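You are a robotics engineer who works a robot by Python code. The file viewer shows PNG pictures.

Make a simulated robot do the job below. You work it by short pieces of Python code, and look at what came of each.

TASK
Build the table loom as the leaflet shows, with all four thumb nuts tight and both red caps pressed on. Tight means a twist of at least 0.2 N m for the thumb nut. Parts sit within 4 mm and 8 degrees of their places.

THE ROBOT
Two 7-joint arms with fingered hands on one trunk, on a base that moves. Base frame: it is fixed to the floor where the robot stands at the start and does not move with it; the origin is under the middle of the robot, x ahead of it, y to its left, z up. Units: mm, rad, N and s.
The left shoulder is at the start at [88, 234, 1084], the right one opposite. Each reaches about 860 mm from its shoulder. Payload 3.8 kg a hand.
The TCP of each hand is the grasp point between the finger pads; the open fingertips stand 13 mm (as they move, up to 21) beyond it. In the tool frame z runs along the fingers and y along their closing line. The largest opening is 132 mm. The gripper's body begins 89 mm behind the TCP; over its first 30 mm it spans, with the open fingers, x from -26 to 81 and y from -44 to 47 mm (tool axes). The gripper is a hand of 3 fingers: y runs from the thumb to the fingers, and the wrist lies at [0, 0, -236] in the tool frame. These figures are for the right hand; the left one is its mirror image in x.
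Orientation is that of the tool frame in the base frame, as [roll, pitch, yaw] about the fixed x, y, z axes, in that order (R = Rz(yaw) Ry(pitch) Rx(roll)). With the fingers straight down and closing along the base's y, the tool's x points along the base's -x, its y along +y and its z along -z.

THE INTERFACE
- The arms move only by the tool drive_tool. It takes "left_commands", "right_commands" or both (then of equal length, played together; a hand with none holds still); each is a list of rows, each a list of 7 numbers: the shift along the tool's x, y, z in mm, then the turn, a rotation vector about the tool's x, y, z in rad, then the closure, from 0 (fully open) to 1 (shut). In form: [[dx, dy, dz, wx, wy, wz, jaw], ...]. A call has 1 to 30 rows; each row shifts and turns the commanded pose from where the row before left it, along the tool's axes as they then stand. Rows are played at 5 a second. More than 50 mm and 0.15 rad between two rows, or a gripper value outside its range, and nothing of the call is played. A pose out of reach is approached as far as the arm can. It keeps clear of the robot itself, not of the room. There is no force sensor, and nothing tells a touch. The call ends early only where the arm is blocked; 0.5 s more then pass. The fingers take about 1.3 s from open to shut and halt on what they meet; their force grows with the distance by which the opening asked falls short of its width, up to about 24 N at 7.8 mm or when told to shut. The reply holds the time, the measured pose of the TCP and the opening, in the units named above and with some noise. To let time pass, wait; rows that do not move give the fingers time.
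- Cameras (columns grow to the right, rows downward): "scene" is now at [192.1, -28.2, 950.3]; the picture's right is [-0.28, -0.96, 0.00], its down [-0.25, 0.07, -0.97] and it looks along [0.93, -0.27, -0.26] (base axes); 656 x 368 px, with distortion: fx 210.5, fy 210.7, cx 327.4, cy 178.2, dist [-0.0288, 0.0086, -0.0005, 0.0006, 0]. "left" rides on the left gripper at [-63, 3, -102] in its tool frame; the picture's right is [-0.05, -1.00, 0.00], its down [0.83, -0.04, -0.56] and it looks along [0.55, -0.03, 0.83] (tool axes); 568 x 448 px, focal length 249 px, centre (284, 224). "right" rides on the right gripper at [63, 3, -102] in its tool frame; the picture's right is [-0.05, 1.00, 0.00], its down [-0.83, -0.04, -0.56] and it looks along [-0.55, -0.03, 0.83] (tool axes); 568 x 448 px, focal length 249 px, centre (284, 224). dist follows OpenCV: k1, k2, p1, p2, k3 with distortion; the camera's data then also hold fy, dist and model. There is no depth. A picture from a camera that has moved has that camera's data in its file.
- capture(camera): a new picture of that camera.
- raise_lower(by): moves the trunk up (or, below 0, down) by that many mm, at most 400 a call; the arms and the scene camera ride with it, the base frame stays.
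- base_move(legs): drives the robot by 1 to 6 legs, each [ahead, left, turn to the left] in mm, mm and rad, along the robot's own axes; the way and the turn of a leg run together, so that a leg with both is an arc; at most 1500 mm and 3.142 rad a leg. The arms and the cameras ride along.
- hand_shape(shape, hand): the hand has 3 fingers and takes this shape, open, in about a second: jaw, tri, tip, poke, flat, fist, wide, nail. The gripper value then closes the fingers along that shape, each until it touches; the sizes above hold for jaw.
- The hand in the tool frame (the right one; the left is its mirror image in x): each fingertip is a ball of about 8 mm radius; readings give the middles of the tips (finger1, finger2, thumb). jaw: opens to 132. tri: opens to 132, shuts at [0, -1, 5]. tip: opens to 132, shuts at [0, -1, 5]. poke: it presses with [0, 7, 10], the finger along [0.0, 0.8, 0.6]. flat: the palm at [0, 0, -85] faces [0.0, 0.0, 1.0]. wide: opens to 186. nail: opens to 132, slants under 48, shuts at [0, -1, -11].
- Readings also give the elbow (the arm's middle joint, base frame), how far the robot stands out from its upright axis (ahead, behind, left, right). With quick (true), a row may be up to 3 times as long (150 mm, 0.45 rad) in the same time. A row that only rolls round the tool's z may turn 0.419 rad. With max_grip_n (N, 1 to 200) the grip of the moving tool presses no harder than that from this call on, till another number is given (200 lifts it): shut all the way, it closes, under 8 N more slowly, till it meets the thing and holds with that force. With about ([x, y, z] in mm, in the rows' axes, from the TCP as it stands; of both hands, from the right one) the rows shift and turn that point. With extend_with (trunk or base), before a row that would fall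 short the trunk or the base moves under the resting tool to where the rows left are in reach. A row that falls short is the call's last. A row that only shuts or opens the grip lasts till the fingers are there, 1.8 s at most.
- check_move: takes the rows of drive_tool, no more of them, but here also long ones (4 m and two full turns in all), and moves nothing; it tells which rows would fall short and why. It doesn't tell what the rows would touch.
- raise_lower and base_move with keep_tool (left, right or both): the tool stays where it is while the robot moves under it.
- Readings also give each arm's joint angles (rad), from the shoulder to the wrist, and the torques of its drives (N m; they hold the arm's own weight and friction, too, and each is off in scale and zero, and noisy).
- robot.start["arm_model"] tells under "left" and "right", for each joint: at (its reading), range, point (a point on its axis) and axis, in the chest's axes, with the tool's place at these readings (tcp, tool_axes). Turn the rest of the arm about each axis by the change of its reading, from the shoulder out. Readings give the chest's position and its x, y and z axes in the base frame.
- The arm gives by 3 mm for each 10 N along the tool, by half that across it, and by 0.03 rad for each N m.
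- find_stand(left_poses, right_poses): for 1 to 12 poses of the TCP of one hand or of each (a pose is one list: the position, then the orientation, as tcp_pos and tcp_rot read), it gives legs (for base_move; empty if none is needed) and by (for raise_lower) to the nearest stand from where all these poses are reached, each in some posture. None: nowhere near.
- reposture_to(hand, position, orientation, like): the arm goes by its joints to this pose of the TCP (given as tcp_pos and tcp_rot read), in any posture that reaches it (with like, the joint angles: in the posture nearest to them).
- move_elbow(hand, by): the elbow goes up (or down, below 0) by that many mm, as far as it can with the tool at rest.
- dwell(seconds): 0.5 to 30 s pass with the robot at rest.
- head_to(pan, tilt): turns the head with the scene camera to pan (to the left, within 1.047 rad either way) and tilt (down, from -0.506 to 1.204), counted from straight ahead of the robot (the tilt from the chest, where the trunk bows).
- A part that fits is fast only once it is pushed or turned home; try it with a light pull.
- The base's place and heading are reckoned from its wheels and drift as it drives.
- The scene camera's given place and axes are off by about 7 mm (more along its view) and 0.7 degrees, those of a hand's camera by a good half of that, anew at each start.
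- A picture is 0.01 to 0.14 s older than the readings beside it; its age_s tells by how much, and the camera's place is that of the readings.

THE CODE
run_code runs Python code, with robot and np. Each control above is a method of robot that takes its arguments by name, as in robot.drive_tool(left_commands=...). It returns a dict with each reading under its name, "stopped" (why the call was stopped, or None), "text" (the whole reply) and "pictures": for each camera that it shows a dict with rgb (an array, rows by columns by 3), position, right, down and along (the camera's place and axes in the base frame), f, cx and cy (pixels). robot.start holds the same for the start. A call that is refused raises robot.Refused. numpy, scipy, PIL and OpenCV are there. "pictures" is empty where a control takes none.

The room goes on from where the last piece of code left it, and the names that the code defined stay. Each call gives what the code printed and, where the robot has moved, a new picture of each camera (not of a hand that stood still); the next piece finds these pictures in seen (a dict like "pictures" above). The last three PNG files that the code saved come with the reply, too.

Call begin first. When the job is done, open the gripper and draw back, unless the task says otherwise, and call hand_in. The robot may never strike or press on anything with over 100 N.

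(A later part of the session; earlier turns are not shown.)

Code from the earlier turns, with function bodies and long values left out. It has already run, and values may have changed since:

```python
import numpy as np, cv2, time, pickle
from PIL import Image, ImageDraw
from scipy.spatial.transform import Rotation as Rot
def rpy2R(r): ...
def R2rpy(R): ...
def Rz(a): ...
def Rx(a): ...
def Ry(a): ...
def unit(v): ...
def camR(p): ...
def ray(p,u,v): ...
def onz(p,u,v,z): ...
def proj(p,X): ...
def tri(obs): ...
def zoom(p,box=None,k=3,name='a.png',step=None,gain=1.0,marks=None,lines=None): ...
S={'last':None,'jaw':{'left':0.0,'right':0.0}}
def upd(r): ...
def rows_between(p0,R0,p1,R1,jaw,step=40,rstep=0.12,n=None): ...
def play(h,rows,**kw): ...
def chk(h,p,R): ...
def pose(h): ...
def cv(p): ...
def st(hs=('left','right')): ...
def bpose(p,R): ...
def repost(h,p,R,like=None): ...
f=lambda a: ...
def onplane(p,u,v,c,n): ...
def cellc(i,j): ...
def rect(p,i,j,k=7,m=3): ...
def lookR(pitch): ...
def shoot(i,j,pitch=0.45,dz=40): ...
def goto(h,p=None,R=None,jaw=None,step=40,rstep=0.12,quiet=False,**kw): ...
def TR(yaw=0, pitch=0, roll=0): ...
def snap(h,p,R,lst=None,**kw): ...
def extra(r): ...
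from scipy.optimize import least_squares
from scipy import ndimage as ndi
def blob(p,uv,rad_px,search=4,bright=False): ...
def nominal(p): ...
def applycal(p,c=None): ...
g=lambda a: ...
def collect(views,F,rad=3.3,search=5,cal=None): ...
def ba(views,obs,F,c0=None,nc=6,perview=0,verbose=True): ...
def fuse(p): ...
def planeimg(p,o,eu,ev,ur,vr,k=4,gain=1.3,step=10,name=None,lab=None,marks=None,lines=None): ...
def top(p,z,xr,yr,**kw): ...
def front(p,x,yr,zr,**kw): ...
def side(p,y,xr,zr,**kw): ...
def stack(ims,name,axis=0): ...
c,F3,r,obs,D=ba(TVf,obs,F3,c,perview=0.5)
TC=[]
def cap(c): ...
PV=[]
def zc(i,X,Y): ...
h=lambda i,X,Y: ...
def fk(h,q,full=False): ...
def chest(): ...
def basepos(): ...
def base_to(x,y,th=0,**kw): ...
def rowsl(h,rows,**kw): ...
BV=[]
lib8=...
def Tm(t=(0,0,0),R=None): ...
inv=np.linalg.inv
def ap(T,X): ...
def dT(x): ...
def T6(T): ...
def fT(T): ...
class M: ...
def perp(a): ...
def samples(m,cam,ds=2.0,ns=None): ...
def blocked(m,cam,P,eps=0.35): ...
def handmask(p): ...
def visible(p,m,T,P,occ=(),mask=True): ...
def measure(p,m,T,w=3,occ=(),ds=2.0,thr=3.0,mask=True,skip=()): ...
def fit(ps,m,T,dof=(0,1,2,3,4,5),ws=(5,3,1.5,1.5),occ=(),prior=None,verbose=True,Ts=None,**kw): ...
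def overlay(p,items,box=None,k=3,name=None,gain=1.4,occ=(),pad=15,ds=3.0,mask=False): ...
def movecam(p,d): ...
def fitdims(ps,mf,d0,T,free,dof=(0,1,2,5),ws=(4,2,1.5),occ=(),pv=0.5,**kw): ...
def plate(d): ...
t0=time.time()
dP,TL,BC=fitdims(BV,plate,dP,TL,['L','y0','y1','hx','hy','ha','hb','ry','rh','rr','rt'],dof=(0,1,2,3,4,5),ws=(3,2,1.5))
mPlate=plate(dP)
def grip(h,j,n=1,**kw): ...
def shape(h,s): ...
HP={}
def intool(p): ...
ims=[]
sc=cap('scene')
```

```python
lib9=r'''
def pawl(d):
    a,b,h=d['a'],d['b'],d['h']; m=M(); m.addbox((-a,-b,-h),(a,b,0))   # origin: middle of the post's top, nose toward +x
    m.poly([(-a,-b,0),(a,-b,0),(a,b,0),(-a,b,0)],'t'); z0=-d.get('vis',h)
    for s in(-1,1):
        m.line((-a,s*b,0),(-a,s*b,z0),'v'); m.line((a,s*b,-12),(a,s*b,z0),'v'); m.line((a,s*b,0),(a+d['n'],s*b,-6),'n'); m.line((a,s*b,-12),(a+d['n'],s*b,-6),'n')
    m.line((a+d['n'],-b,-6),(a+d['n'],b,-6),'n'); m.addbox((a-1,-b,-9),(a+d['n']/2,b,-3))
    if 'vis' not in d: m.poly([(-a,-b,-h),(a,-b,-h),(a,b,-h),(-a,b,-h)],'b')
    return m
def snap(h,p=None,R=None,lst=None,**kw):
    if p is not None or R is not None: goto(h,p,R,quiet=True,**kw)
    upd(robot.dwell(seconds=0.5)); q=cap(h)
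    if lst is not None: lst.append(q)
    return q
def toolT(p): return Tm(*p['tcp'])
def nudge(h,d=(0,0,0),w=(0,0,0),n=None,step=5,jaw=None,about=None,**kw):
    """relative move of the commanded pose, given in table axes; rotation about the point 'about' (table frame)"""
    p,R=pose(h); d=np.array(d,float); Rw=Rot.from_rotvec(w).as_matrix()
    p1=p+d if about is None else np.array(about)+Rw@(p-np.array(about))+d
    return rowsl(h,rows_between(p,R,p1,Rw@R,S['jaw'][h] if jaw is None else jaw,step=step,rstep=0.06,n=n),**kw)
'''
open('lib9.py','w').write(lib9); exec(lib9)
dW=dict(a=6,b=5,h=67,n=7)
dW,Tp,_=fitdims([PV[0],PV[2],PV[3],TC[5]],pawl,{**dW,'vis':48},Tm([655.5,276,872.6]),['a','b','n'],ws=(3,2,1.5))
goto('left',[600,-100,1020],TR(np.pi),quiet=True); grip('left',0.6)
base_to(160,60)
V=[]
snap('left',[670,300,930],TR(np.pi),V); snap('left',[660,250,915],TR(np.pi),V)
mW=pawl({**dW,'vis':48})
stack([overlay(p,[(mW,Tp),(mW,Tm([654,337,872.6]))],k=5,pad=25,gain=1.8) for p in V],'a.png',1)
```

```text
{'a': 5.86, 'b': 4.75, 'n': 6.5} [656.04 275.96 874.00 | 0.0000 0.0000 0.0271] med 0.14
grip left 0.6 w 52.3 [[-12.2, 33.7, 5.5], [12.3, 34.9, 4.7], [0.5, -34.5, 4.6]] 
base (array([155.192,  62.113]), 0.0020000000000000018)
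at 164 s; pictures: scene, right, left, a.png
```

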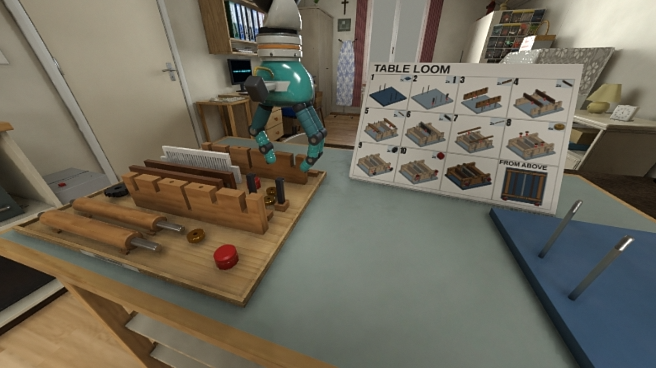

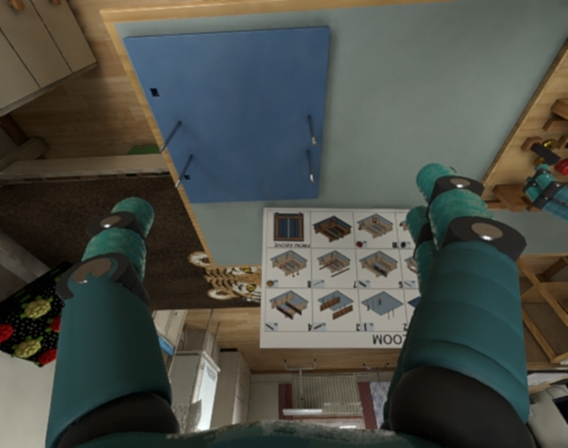

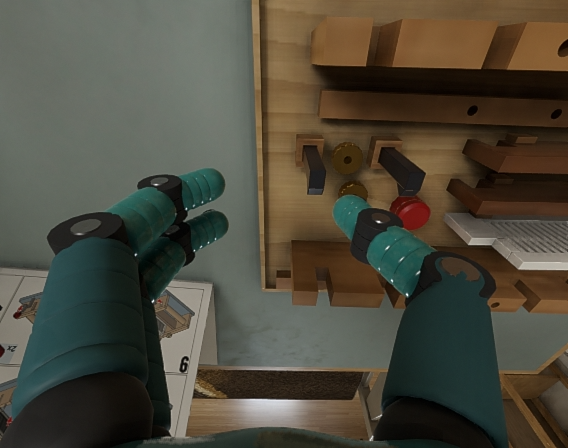

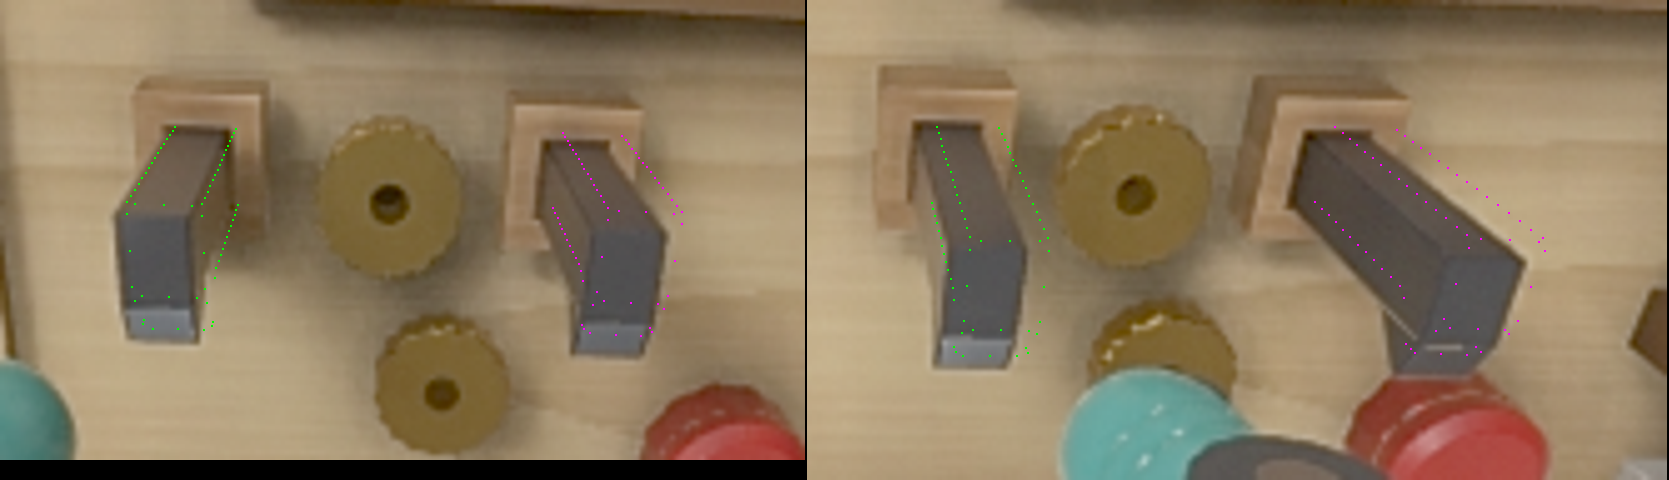

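```python
dW.update(a=5.9,b=4.85,n=6.7,h=68); mW=pawl({**dW,'vis':48})
Tp=fit(V,mW,Tp@dT([0,-2,0,0,0,0]),dof=(0,1,2,5)); Tp1=fit(V,mW,Tm([655,334.5,873.5]),dof=(0,1,2,5))
grip('left',0.78)
yaw=T6(Tp)[5]
q=snap('left',Tp[:3,3]+[0,0,25],TR(np.pi+yaw)); st('left'); print(q['tcp'][0])
Tq=fit(q,mW,Tp,dof=(0,1,5)); overlay(q,[(mW,Tq)],k=6,pad=50,name='a.png',gain=1.8);
```

```text
fit [658.24 273.70 872.17 | 0.0000 0.0000 0.0432] n 182 inl 0.86 med 0.16 sd [0.134 0.073 0.515 0.012]
fit [656.69 335.51 872.65 | 0.0000 0.0000 0.0120] n 189 inl 0.92 med 0.14 sd [0.172 0.192 0.564 0.022]
grip left 0.78 w 29.2 [[-12.6, 22.0, 3.9], [11.8, 22.1, 4.2], [-0.6, -22.2, 4.4]] 
left [659.  274.2 898.3] x [ 0.999  0.046 -0.003] z [-0.003 -0.003 -1.   ] w 29.6 jaw q [1.862, 0.937, -2.004, 1.557, -1.204, 1.018, 2.421] elb [ 460.  443. 1281.]
t 166.1 base [155.2  62.3] 0.002 trunk [-481.0, 1.0] chest [ 138.   64. 1183.]
[659.237 274.106 898.038]
fit [657.70 273.86 872.17 | 0.0000 0.0000 0.0065] n 86 inl 0.66 med 0.23 sd [0.369 0.082 0.013]
at 166 s; pictures: scene, left, a.png
```

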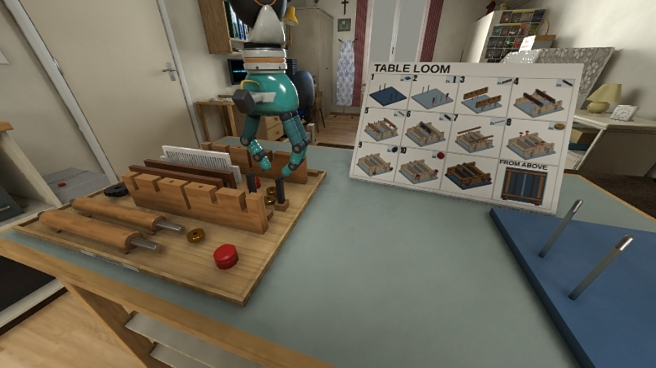

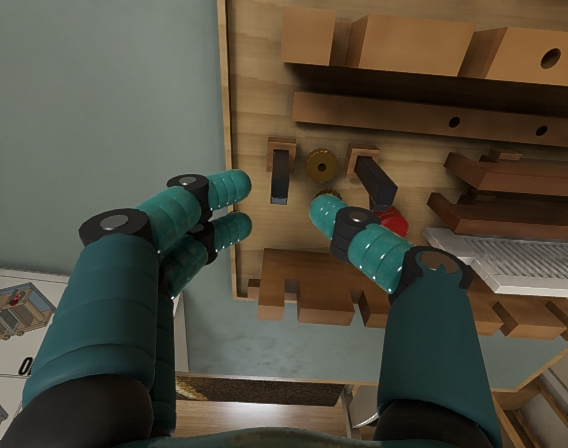

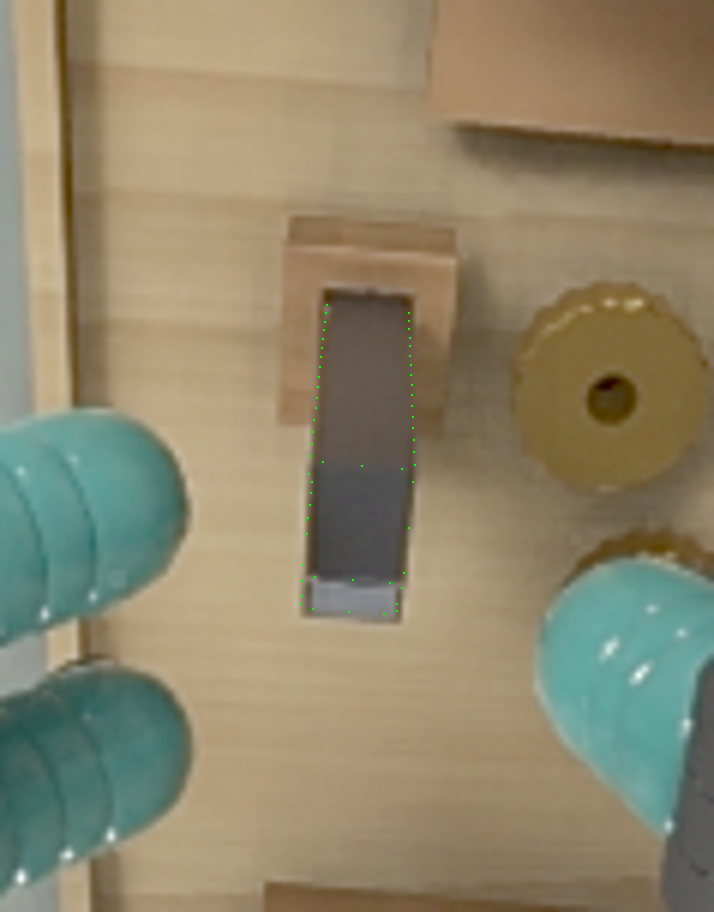

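```python
goto('left',[657.8,274.8,854],TR(np.pi+0.02),step=12)
qa=snap('left'); Ta=fit(qa,mW,Tq,dof=(0,1,5)); print('in tool',fT(inv(toolT(qa))@Ta))
grip('left',1.0,max_grip_n=5); grip('left',1.0,2)
qb=snap('left'); Tb=fit(qb,mW,Ta,dof=(0,1,5)); print('in tool',fT(inv(toolT(qb))@Tb))
stack([overlay(qa,[(mW,Ta)],k=5,pad=40,gain=1.8),overlay(qb,[(mW,Tb)],k=5,pad=40,gain=1.8)],'a.png',1)
```

```text
goto left [659.1 273.6 854.4] err [ 1.3 -1.2  0.4] [-0.003  0.003  0.005] w 29.6
fit [657.98 273.37 872.17 | 0.0000 0.0000 -0.0016] n 78 inl 0.76 med 0.15 sd [0.258 0.06  0.01 ]
in tool [-1.31 -0.42 -18.18 | -3.1391 -0.0415 0.0026]
grip left 1.0 w 4.9 [[-11.7, 9.9, 5.5], [11.5, 10.2, 5.3], [0.9, -11.4, 3.9]] 
grip left 1.0 w 2.7 [[-11.7, 9.9, 5.5], [12.0, 9.6, 4.4], [0.1, -10.0, 4.3]] 
fit [658.29 271.88 872.17 | 0.0000 0.0000 -0.1421] n 21 inl 0.76 med 0.18 sd [0.335 0.147 0.02 ]
in tool [-1.07 1.16 -17.93 | -3.1284 -0.2619 0.0023]
at 171 s; pictures: scene, left, a.png
```

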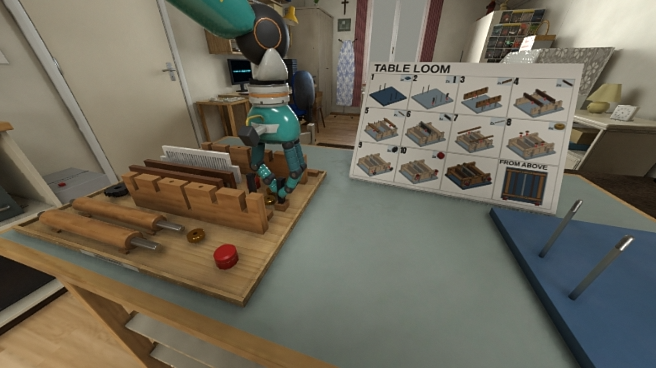

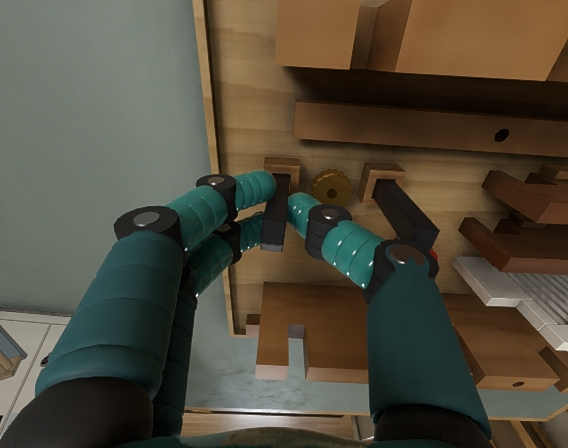

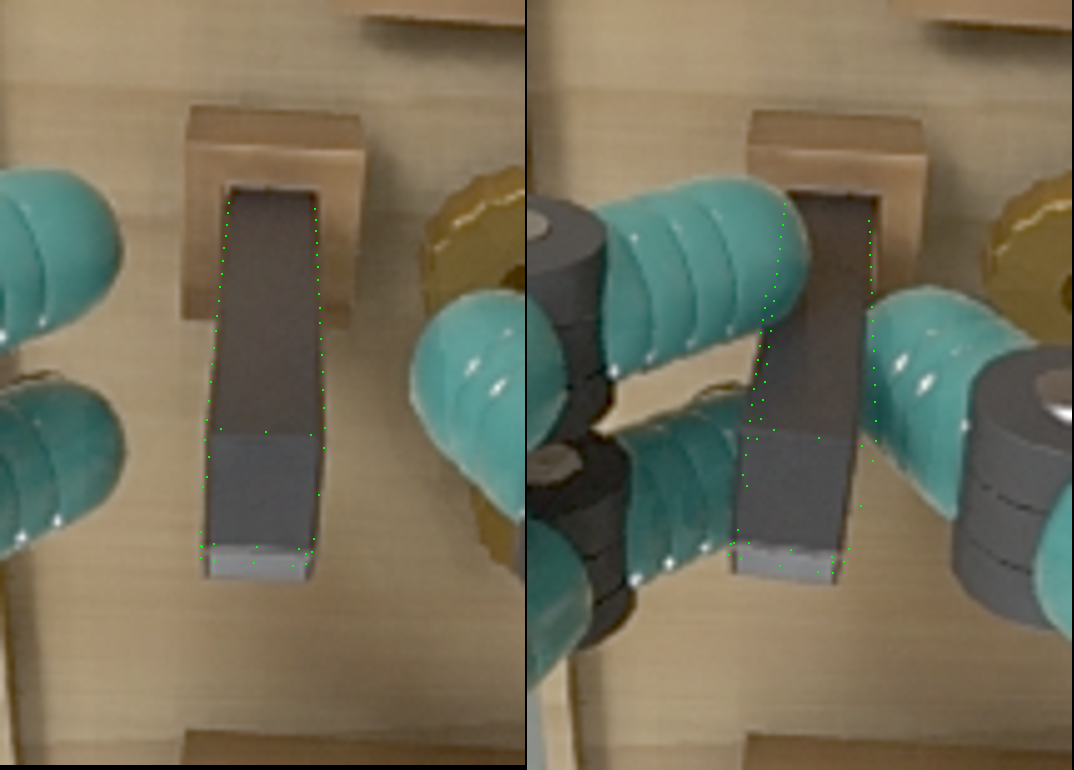

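```python
lib10=r'''
def handmask(p):
    if '_hm' in p: return p['_hm']
    a=cv2.GaussianBlur(p['rgb'],(0,0),0.8).astype(float); r,g,b=a[...,0],a[...,1],a[...,2]
    m=((g>1.4*r+3)&(g>0.86*b)&(g>14)).astype(np.uint8)
    m=cv2.morphologyEx(m,cv2.MORPH_OPEN,np.ones((3,3),np.uint8)); m=cv2.morphologyEx(m,cv2.MORPH_CLOSE,cv2.getStructuringElement(cv2.MORPH_ELLIPSE,(9,9)))
    p['_hm']=cv2.dilate(m,np.ones((5,5),np.uint8))>0; return p['_hm']
'''
open('lib10.py','w').write(lib10); exec(lib10)
nudge('left',(0,2.2,0),n=2)
qb=snap('left'); Tb=fit(qb,mW,Ta,prior=[2,2,.5,.05,.05,.1],ds=1); print('in tool',fT(inv(toolT(qb))@Tb))
grip('left',1.0,2,max_grip_n=18)
qc=snap('left'); Tc=fit(qc,mW,Tb,prior=[2,2,.5,.05,.05,.1],ds=1); print('in tool',fT(inv(toolT(qc))@Tc))
nudge('left',(0,0,40),step=6)
qd=snap('left'); mWf=pawl(dW); Td=fit(qd,mW,toolT(qd)@inv(toolT(qc))@Tc,prior=[2,2,.5,.05,.05,.1],ds=1); print('in tool',fT(inv(toolT(qd))@Td)); st('left')
stack([overlay(qb,[(mW,Tb)],k=5,pad=40,gain=1.8),overlay(qc,[(mW,Tc)],k=5,pad=40,gain=1.8),overlay(qd,[(mWf,Td)],k=5,pad=40,gain=1.8)],'a.png',1)
```

```text
fit [659.43 274.24 870.76 | -0.0103 0.1375 -0.0543] n 68 inl 0.88 med 0.08 sd [1.111 0.119 0.95  0.005 0.029 0.014]
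in tool [0.59 1.32 -16.17 | 3.1259 0.1229 0.2106]
grip left 1.0 w 2.5 [[-12.5, 9.7, 4.9], [12.3, 4.5, 2.9], [-0.5, -7.6, 2.4]] 
fit [654.62 272.21 876.62 | 0.0127 0.1114 -0.1122] n 77 inl 0.73 med 0.23 sd [1.007 0.112 0.972 0.006 0.023 0.013]
in tool [-4.04 2.94 -22.34 | -3.1134 -0.2129 -0.1665]
fit [656.85 271.19 913.13 | 0.0407 0.1742 -0.1453] n 78 inl 0.81 med 0.19 sd [1.304 0.154 1.059 0.006 0.026 0.017]
in tool [-1.23 4.33 -18.93 | -3.0738 -0.2613 -0.2634]
left [657.7 276.  894.1] x [ 1.     0.025 -0.003] z [-0.003 -0.003 -1.   ] w 2.8 jaw q [1.848, 0.941, -1.995, 1.557, -1.216, 1.018, 2.402] elb [ 458.  445. 1277.]
t 175.5 base [155.2  62.3] 0.002 trunk [-481.0, 1.0] chest [ 139.   63. 1183.]
at 175 s; pictures: scene, left, a.png
```

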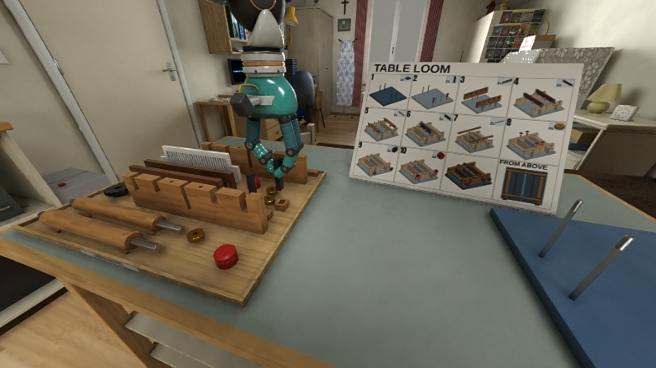

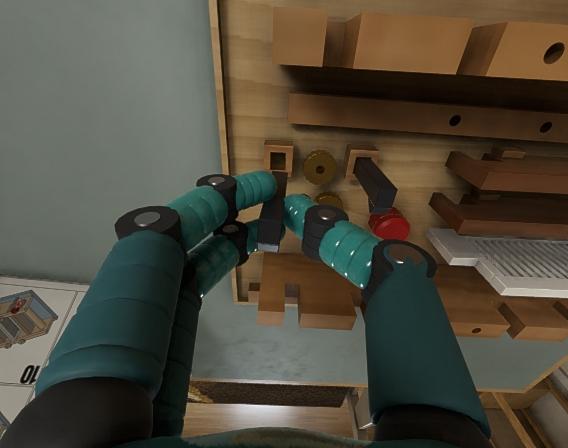

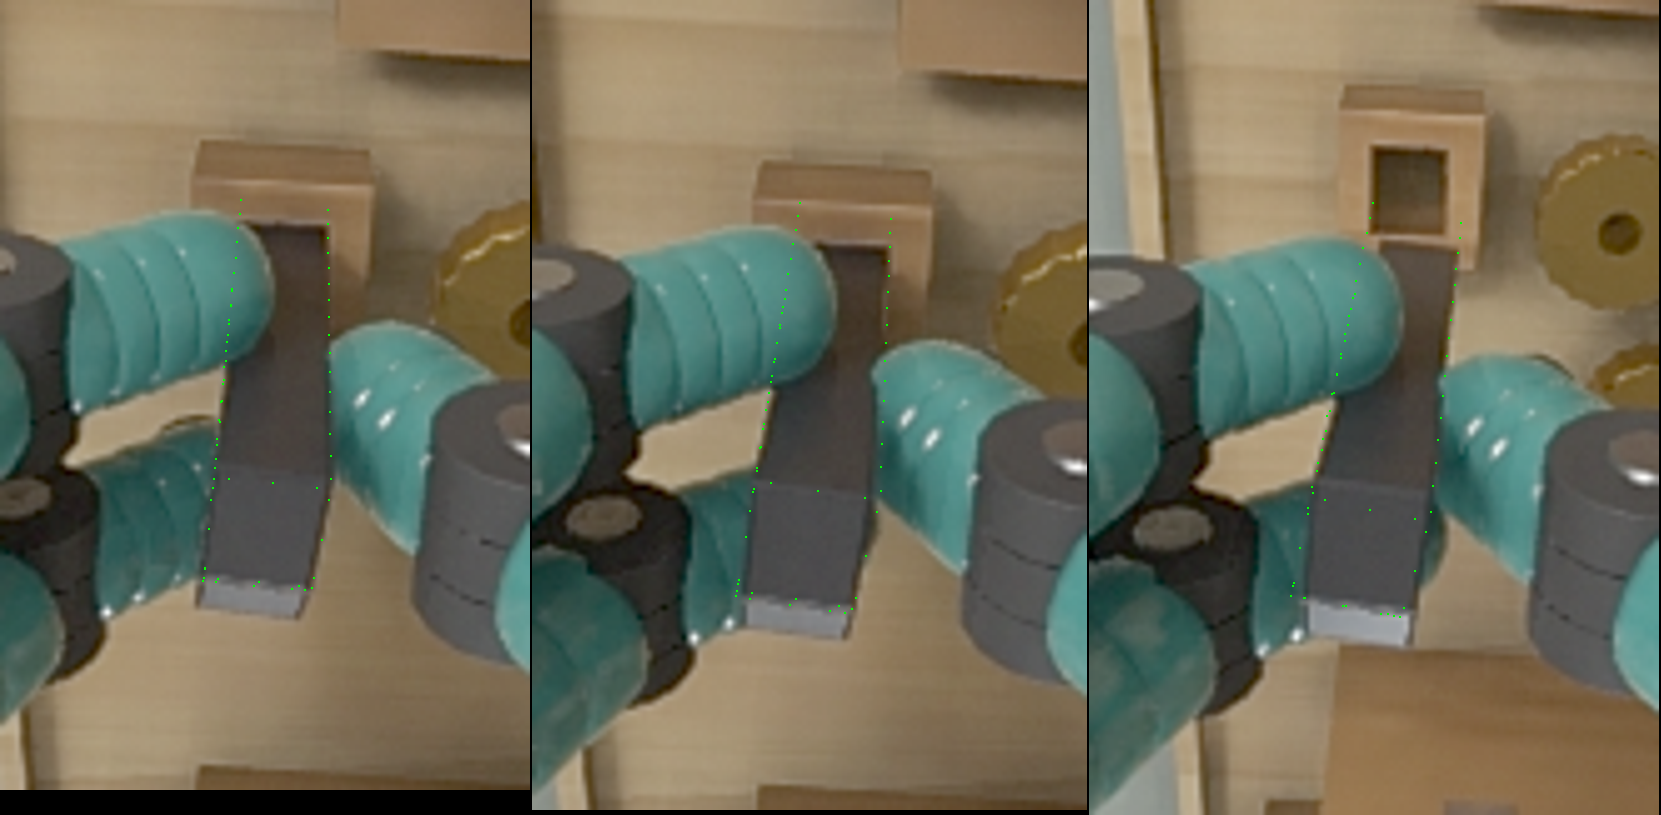

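```python
goto('left',[560,170,1000],TR(np.pi),quiet=True,step=25)
upd(robot.head_to(pan=0.5,tilt=0.45))
qh=snap('left'); s1=cap('scene')
goto('left',[560,170,1000],TR(np.pi/2+0.5),quiet=True)
qh2=snap('left'); s2=cap('scene')
Tin=inv(toolT(qc))@Tm([657.5,273,872.4],Rz(-0.05)@Rx(0.03))
mWf=pawl({**dW,'h':67})
Tin=fit([qh,qh2,qd],mWf,Tin,Ts=[toolT(q) for q in (qh,qh2,qd)],dof=(0,1,3,4,5),ds=1,ws=(3,2,1.5,1))
print(fT(Tm(R=Rx(np.pi))@Tin))
stack([overlay(qh2,[(mWf,toolT(qh2)@Tin)],k=7,pad=20,gain=2,ds=1.5),overlay(s1,[(mWf,toolT(qh)@Tin)],k=7,pad=20,gain=2),overlay(s2,[(mWf,toolT(qh2)@Tin)],k=7,pad=20,gain=2)],'a.png',1)
```

```text
fit [-1.91 4.05 -18.05 | -3.0708 -0.1412 0.2393] n 127 inl 0.86 med 0.17 sd [0.149 0.104 0.005 0.015 0.01 ]
[-1.91 -4.05 18.05 | 0.0583 -0.1554 -0.0917]
at 182 s; pictures: scene, left, a.png
```

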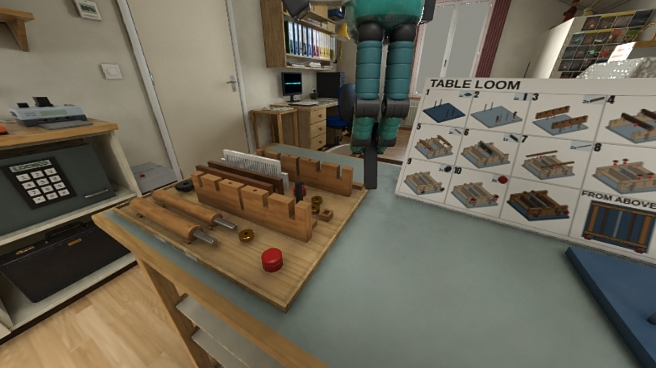

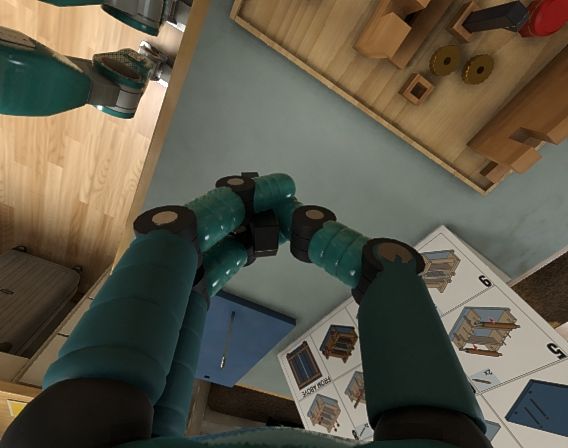

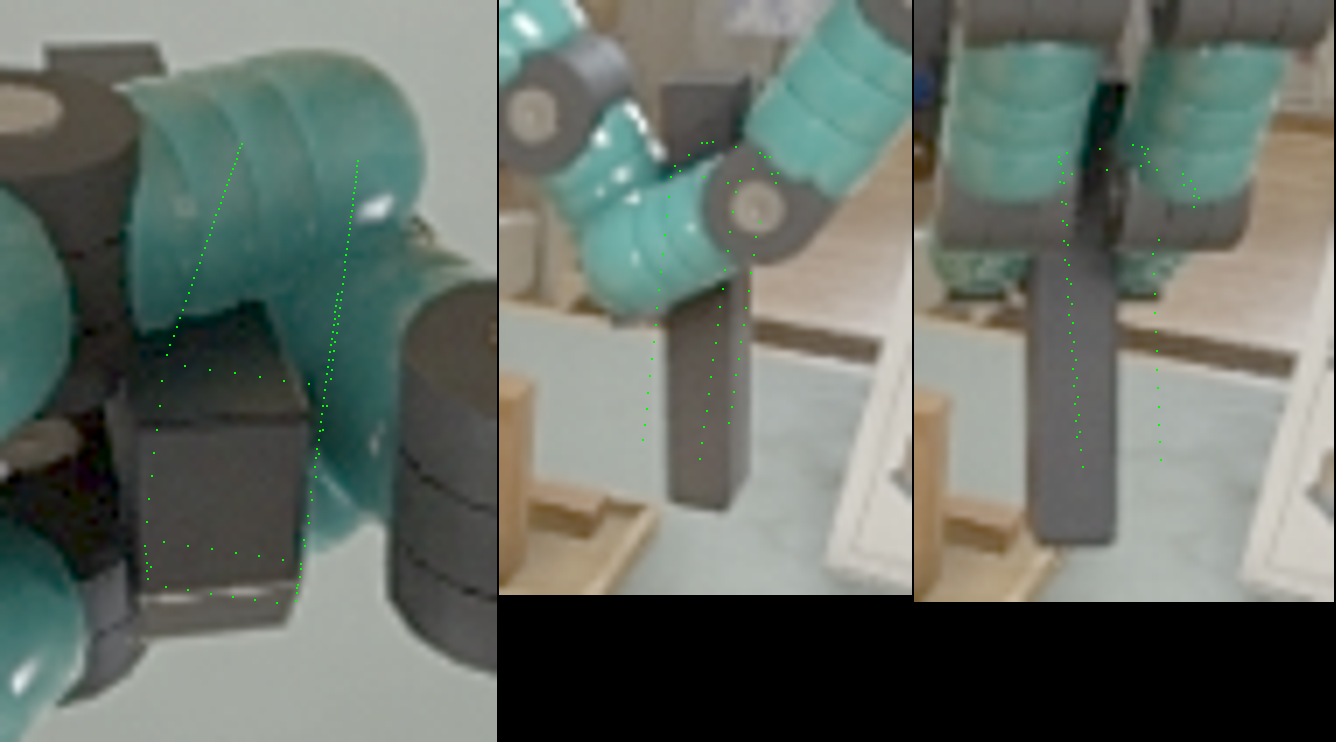

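```python
print(qd['tips'],qh['tips'],qh2['tips']); st('left')
q3=snap('left'); print(q3['tips'])
stack([zoom(q,(200,150,350,290),4,None,gain=2) for q in (qh,qh2,q3)],'a.png',1)
stack([zoom(s,(proj(s,[560,170,1000])[0]-50,proj(s,[560,170,1000])[1]-60,proj(s,[560,170,1000])[0]+50,proj(s,[560,170,1000])[1]+60),7,None,gain=1.8,step=10) for s in (s1,s2)],'b.png',1)
```

```text
[[-12.5, 9.7, 4.9], [11.8, 3.6, 3.4], [-0.5, -7.6, 2.4]] [[-11.9, 2.6, 2.2], [12.0, 1.7, 2.3], [0.0, -1.3, 0.8]] [[-12.0, 1.0, 3.3], [12.0, 0.7, 2.7], [0.0, -1.3, 0.8]]
left [ 559.6  169.8 1000.5] x [ 0.474 -0.881 -0.002] z [-0.003  0.001 -1.   ] w 0.0 jaw q [2.026, 0.951, -1.768, 1.93, -1.227, 1.206, 1.751] elb [ 447.  429. 1331.]
t 181.8 base [155.2  62.3] 0.002 trunk [-481.0, 1.0] chest [ 138.   63. 1183.]
[[-12.0, 1.0, 3.3], [12.0, 0.7, 2.7], [0.0, -1.3, 0.8]]
at 182 s; pictures: scene, a.png, b.png
```

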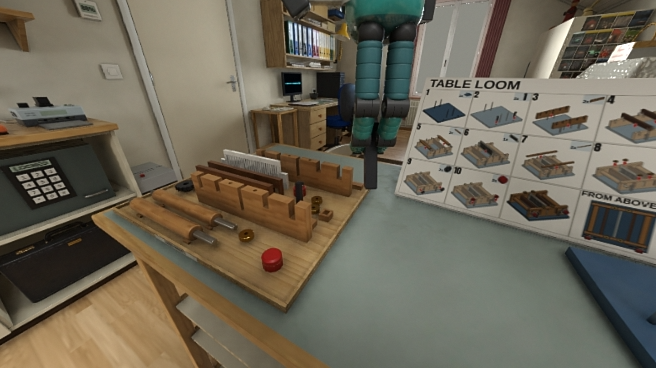

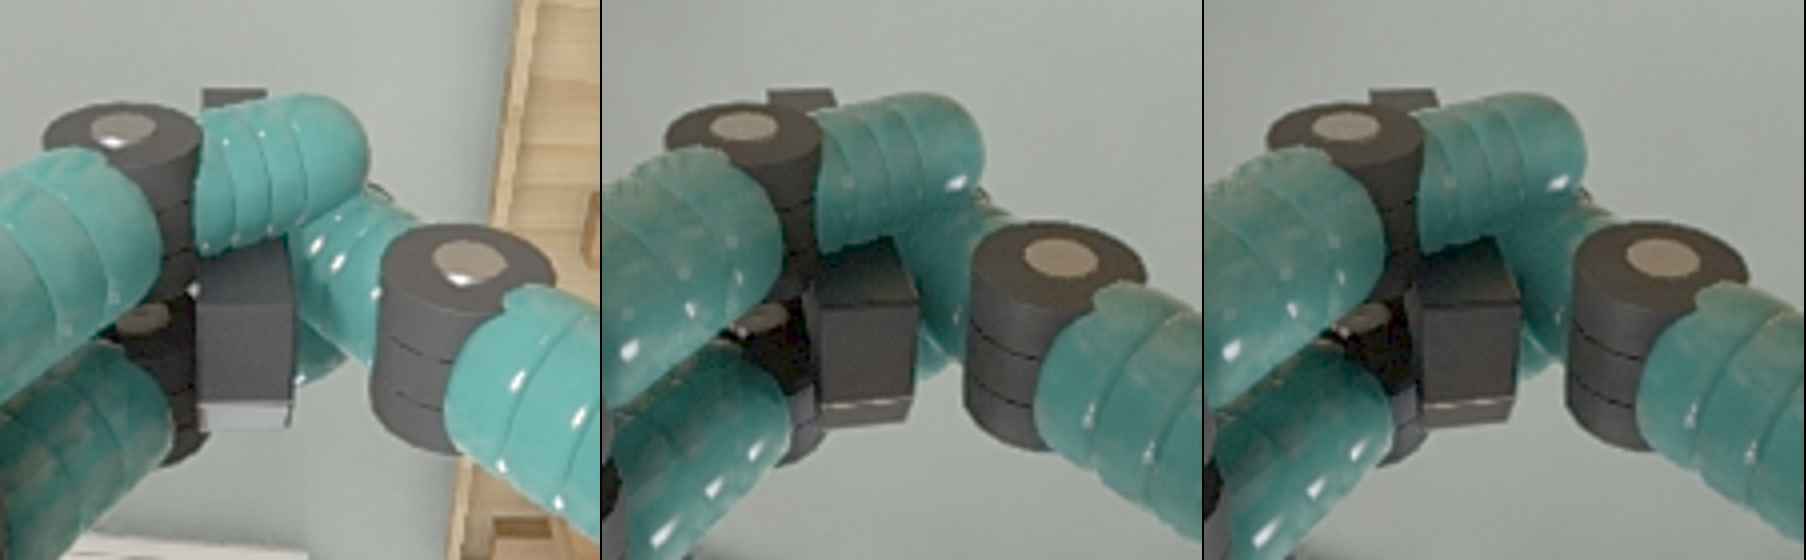

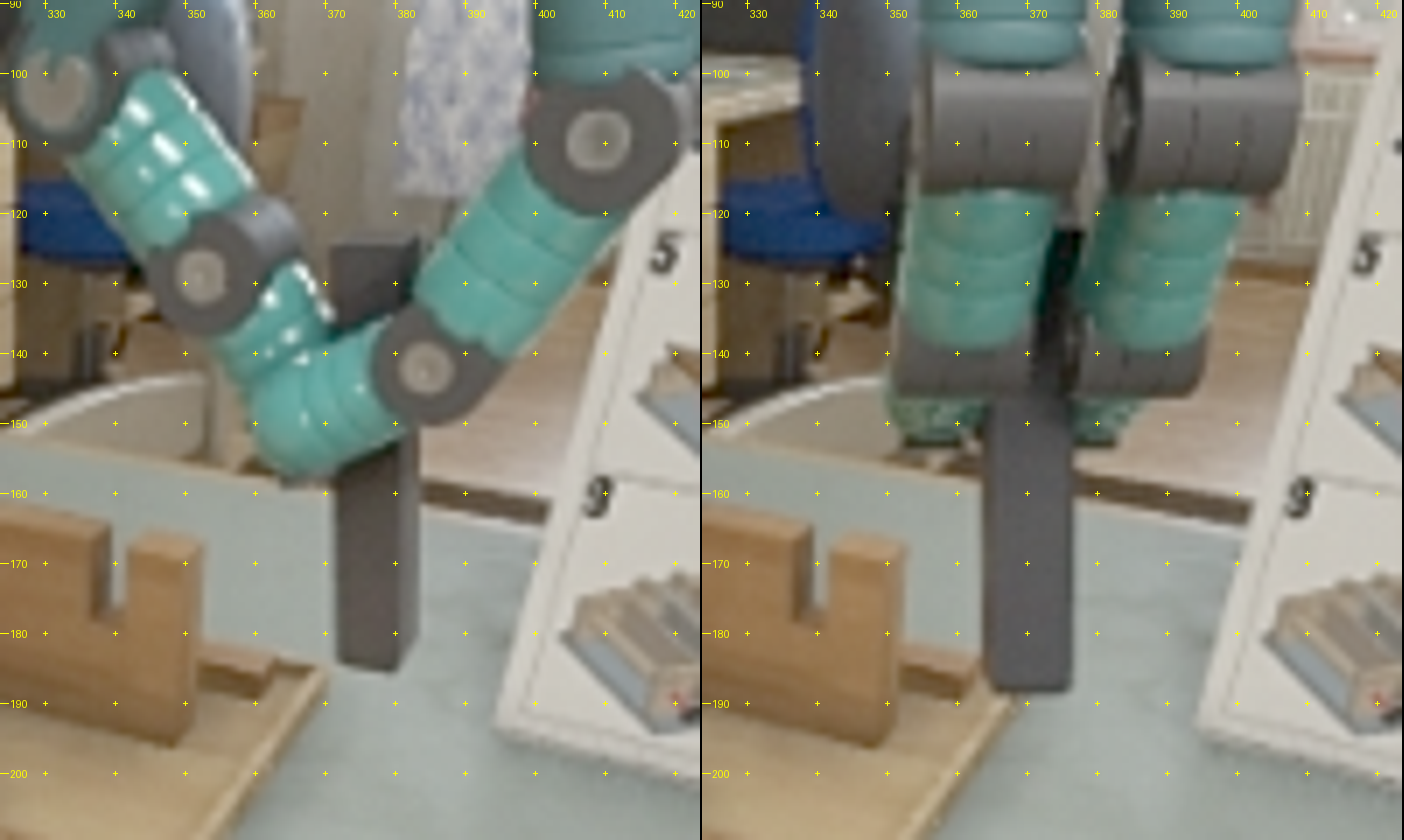

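```python
lib11=r'''
def pnp(obs,T,dof=(0,1,2,3,4,5),prior=None):
    """obs: (picture, frame, model point, (u,v))"""
    dof=list(dof)
    def full(x): y=np.zeros(6); y[dof]=x; return T@dT(y)
    def res(x):
        r=np.concatenate([proj(p,ap(F@full(x),X))-uv for p,F,X,uv in obs])
        return r if prior is None else np.r_[r,0.4*x/np.array(prior)[dof]]
    s=least_squares(res,np.zeros(len(dof)),x_scale=np.array([1,1,1,.01,.01,.01])[dof]); Tn=full(s.x)
    print('pnp',fT(Tn),'res',res(s.x)[:2*len(obs)].round(1)); return Tn
FL=Tm(R=Rx(np.pi))
'''
open('lib11.py','w').write(lib11); exec(lib11)
a,b=6,5; z4=lambda X,Y:np.array([(X-1204)/4-.5+200,Y/4-.5+150])
pts=[((-a,-b,0),(1422,306)),((-a,b,0),(1518,301)),((a,-b,0),(1424,405)),((a,b,0),(1514,398)),((-a,-b,-67),(1370,92)),((-a,b,-67),(1436,90)),((a+6.7,-b,-6),(1426,423)),((a+6.7,b,-6),(1510,419))]
Tin=pnp([(q3,toolT(q3),X,z4(*uv)) for X,uv in pts],Tm([0,10,-18],Rx(np.pi)),prior=[50,50,2,1,1,1]); print(fT(FL@Tin))
SV=[(s2,qh2)]
for pp,yw in(([540,150,1000],np.pi/2-0.3),([540,150,1000],np.pi/2+0.9),([540,150,1000],np.pi+0.5),([540,150,990],0.5)):
    q=snap('left',pp,TR(yw)); SV.append((cap('scene'),q))
stack([overlay(s,[(mWf,toolT(q)@Tin)],k=5,pad=18,gain=2) for s,q in SV]+[zoom(q,(220,160,320,270),4,None,gain=2)],'a.png',1)
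```

```text
pnp [-0.28 4.66 -20.14 | 2.9254 -0.0302 -0.0910] res [-0.3  0.7  0.4 -0.3  0.3  0.5  1.1 -0.3  0.5  0.3 -0.1  0.  -1.2  0.2 -0.6 -1.2]
[-0.28 -4.66 20.14 | -0.2146 -0.0620 0.0206]
goto left [541.3 150.  998.4] err [ 1.3 -0.   8.4] [-0.006  0.    -2.883] w 0.0
   >> left hand out of reach, approached as far as the arm can: row 3 (row 3: joint 3, 7 at its end (1 is at the shoulder); short by 1.0 mm and 0.087 rad)
at 193 s; pictures: scene, left, a.png
```

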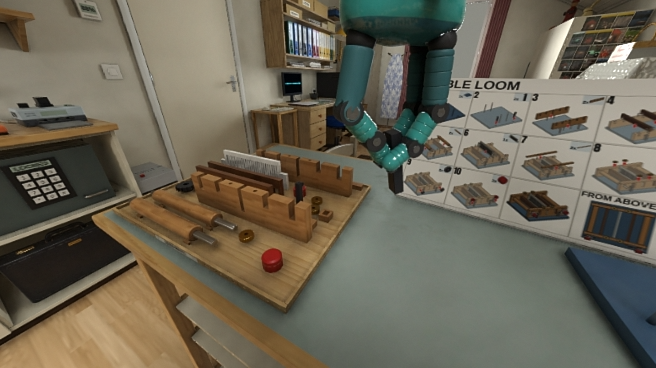

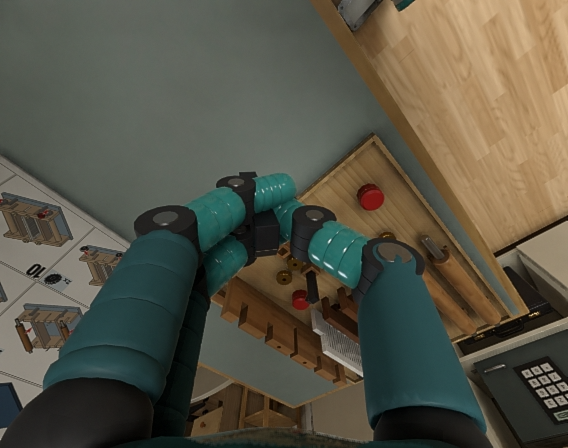

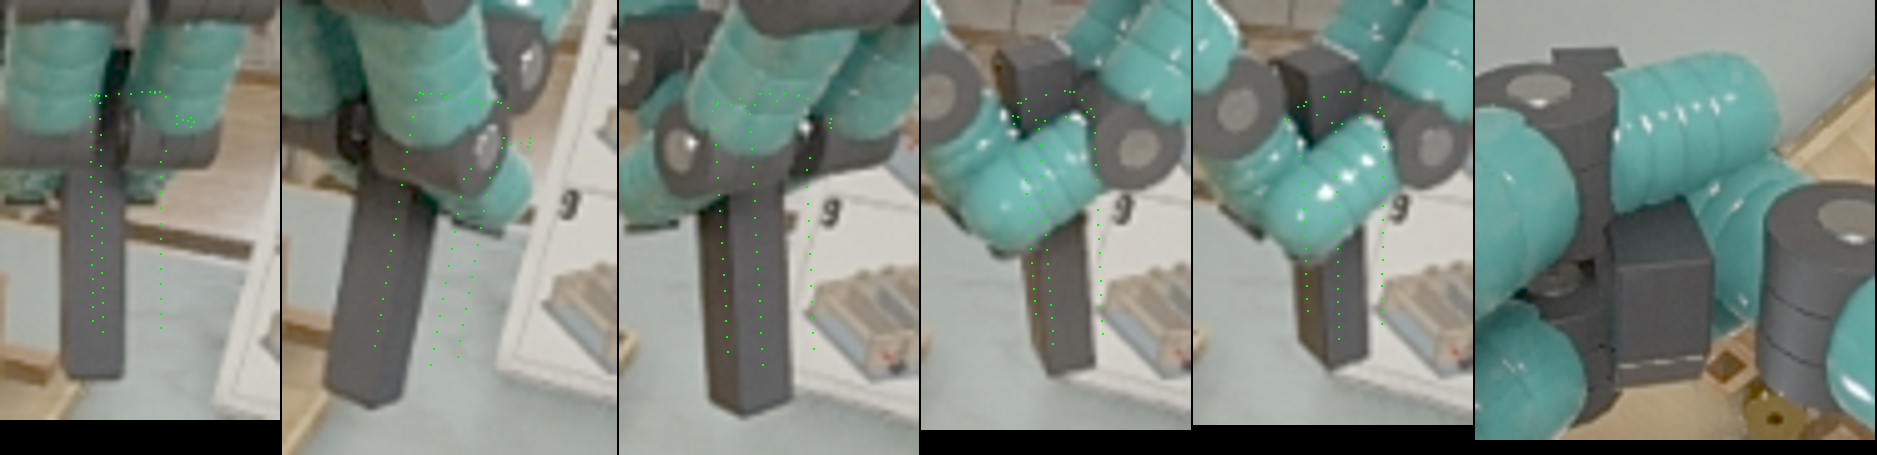

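```python
lib12=r'''
def sideb(d):
    # origin: middle of the top face; x along the board
    L,t,H=d['L'],d['t'],d['H']; m=M()
    cuts=[(-d['rx']-d['rw'],-d['rx']+d['rw'],d['rd']),(-d['cx']-d['cw'],-d['cx']+d['cw'],d['cd']),(-d['sw'],d['sw'],d['sd']),(d['cx']-d['cw'],d['cx']+d['cw'],d['cd']),(d['rx']-d['rw'],d['rx']+d['rw'],d['rd'])]
    x=-L; prof=[(-L,-H),(-L,0)]
    for a,b,dp in cuts:
        m.addbox((x,-t,-H),(a,t,0)); m.addbox((a-1,-t,-H),(b+1,t,-dp)); prof+=[(a,0),(a,-dp),(b,-dp),(b,0)]; x=b
    m.addbox((x,-t,-H),(L,t,0)); prof+=[(L,0),(L,-H)]
    for s in(-1,1): m.poly([(x,s*t,z) for x,z in prof],'s')
    for x,z in prof: m.line((x,-t,z),(x,t,z),'e')
    for s in(-1,1): m.circle((s*32,0,0),(0,0,1),3.4,'h')
    return m
def fitmany(items,x0,sc,ws=(4,2,1.5),prior=None,**kw):
    """items(x) -> list of (picture, model, T, occ); fits the vector x"""
    x=np.array(x0,float)
    for w in ws:
        E=[measure(p,m,T,w,occ,**kw) for p,m,T,occ in items(x)]
        def res(y):
            r=[((np.atleast_2d(proj(p,ap(T,e['P'])))-e['m'])*e['n']).sum(1)*e['w'] for (p,m,T,_),e in zip(items(y),E) if len(e['P'])]
            return np.concatenate(r+([0.3*prior(y)] if prior else []))
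        s=least_squares(res,x,loss='cauchy',f_scale=max(.25,w/6),x_scale=sc,max_nfev=30); x=s.x
    r=res(x); print('fitmany med %.2f inl %.2f'%(np.median(abs(r)),np.mean(abs(r)<.5)),[len(e['P']) for e in E]); S['sd']=np.sqrt(np.diag(np.linalg.pinv(s.jac.T@s.jac)))*.6
    return x
SC6=[1,1,1,.005,.005,.005]
'''
open('lib12.py','w').write(lib12); exec(lib12)
dS=dict(L=145,t=9,H=70,rx=118,rw=6.3,rd=29,cx=62,cw=6.3,cd=23,sw=4.3,sd=47)
def fromholes(A,B): return Tm((A+B)/2,Rz(np.arctan2(*(A-B)[[1,0]])))
TSf=fromholes(F3['sf1'],F3['sf2']); TSn=fromholes(F3['sn1'],F3['sn2'])
dS,TSf,_=fitdims([TC[i] for i in (3,4,5,8,9,12)],sideb,dS,TSf,list(dS),ws=(2.5,1.5),pv=0.1,ds=3)
dS2,TSn,_=fitdims([TC[i] for i in (0,3,4,5,8,9,11,12)],sideb,dS,TSn,list(dS),ws=(2.5,1.5),pv=0.1,ds=3)
overlay(TC[3],[(sideb(dS),TSf),(sideb(dS2),TSn)],k=4,name='a.png');
```

```text
{'L': 144.94, 't': 8.98, 'H': 70.03, 'rx': 117.98, 'rw': 6.34, 'rd': 29.75, 'cx': 61.99, 'cw': 6.34, 'cd': 23.84, 'sw': 4.44, 'sd': 49.29} [763.21 411.46 875.18 | 0.0000 0.0000 1.5604] med 0.09
{'L': 145.15, 't': 9.01, 'H': 70.58, 'rx': 118.11, 'rw': 6.33, 'rd': 30.1, 'cx': 62.02, 'cw': 6.34, 'cd': 23.72, 'sw': 4.41, 'sd': 50.12} [581.89 414.14 875.00 | 0.0000 0.0000 1.5990] med 0.12
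at 193 s; pictures: a.png
```

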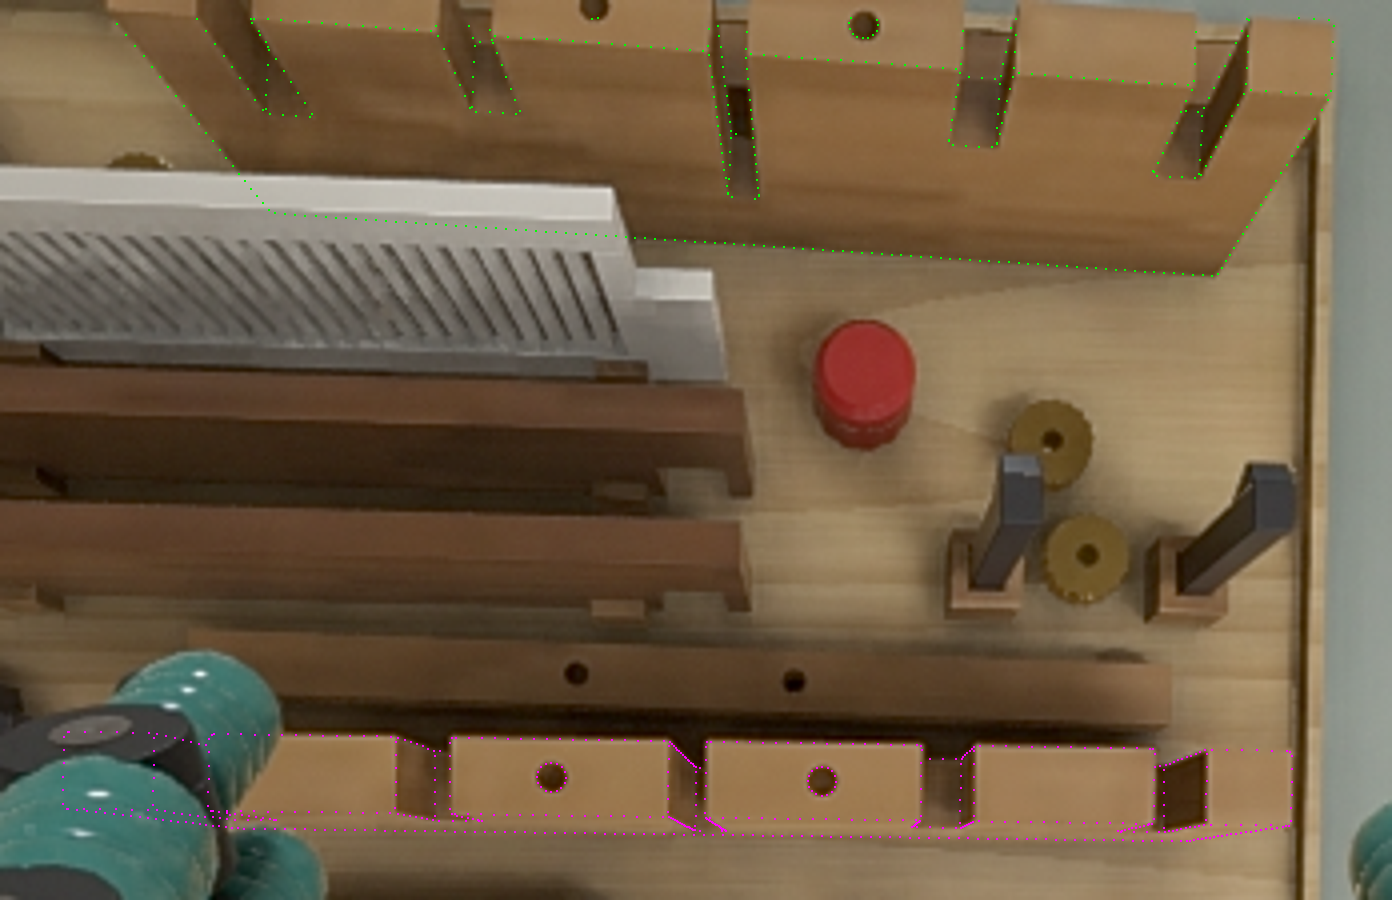

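```python
dS=dict(L=145,t=9,H=70,rx=118,rw=6.37,rd=30,cx=62,cw=6.37,cd=24,sw=4.4,sd=50); mSide=sideb(dS)
TSf0,TSn0=TSf.copy(),TSn.copy()
sh=Tm([2,-2,0])
TSf1=fit(V+[qa,qd],mSide,sh@TSf0,dof=(0,1,5),ds=3); TSn1=fit(V+[qa,qd],mSide,sh@TSn0,dof=(0,1,5),ds=3)
dW.pop('vis',None); dW.update(a=6,b=5,h=67,n=7); mWf=pawl(dW)
# rough head offset from the pawl's foot in the five views
feet=[(93,378),(367-282,398),(750-619,407),(1062-921,368),(1330-1193,364)]
ob=[]
for (s,q),ft in zip(SV,feet):
    P,D,N,_=samples(pawl({**dW,'vis':48,'a':5.9,'b':4.85,'n':6.7}),ap(inv(toolT(q)@Tin),s['position']),3); ok,uv=visible(s,pawl({**dW,'vis':48}),toolT(q)@Tin,P,[],False); uv=uv[ok]
    ob.append(np.array([round(uv[:,0].min()-18)+ft[0]/5-.5,round(uv[:,1].min()-18)+ft[1]/5-.5]))
def rr(x): return np.r_[np.concatenate([proj(applycal(s,np.r_[x[:3],0,0,0]),ap(toolT(q),x[3:]))-o for (s,q),o in zip(SV,ob)]),x[2]*.1,(x[5]-46)*.3]
s_=least_squares(rr,np.r_[0,0,0,0,15,46]); print(s_.x,rr(s_.x).round(1), ap(Tin,[0,0,-67]))
def items(x):
    it=[]; Ti=Tin@dT(x[6:12])
    for s,q in SV:
        it.append((applycal(s,x[:6]),mWf,toolT(q)@Ti,())); it.append((q,mWf,toolT(q)@Ti,()))
    for s in (SV[0][0],s1): it+= [(applycal(s,x[:6]),mSide,TSn1,()),(applycal(s,x[:6]),mSide,TSf1,())]
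    return it
x=fitmany(items,np.r_[s_.x[:3],np.zeros(9)],SC6*2,ws=(4,3,2,1.5,1),ds=1.5,prior=lambda y:np.r_[y[:6]/[7,7,10,.012,.012,.012],y[8]/2]); print(x,S['sd'])
Tin2=Tin@dT(x[6:]); print(fT(FL@Tin2))
stack([stack([overlay(applycal(s,x[:6]),[(mWf,toolT(q)@Tin2)],k=5,pad=12,gain=2) for s,q in SV]+[overlay(q3,[(mWf,toolT(q3)@Tin2)],k=5,gain=2,ds=1)],None,1),overlay(applycal(s1,x[:6]),[(mSide,TSn1),(mSide,TSf1)],k=5)],'a.png')
```

```text
fit [766.40 410.14 875.18 | 0.0000 0.0000 1.5582] n 1328 inl 0.76 med 0.23 sd [0.047 0.056 0.001]
fit [585.09 413.65 875.00 | 0.0000 0.0000 1.5962] n 653 inl 0.74 med 0.24 sd [0.065 0.04  0.   ]
[ 4.337  9.438  1.97   1.348 18.905 45.874] [ 0.6 -0.3  0.   0.8 -1.  -0.  -0.5  0.3  0.9 -0.9  0.2 -0. ] [ 3.989 18.876 45.191]
fitmany med 0.13 inl 0.90 [88, 61, 77, 76, 100, 64, 104, 66, 79, 69, 1094, 1067, 1090, 1061]
[ 2.781  8.604  3.516  0.004  0.014 -0.001 -2.269 -0.2    2.786 -0.027 -0.011 -0.004] [0.172 0.233 0.19  0.001 0.    0.    0.168 0.069 0.194 0.002 0.003 0.008]
[-2.72 -4.32 22.77 | -0.2412 -0.0735 0.0165]
at 193 s; pictures: a.png
```

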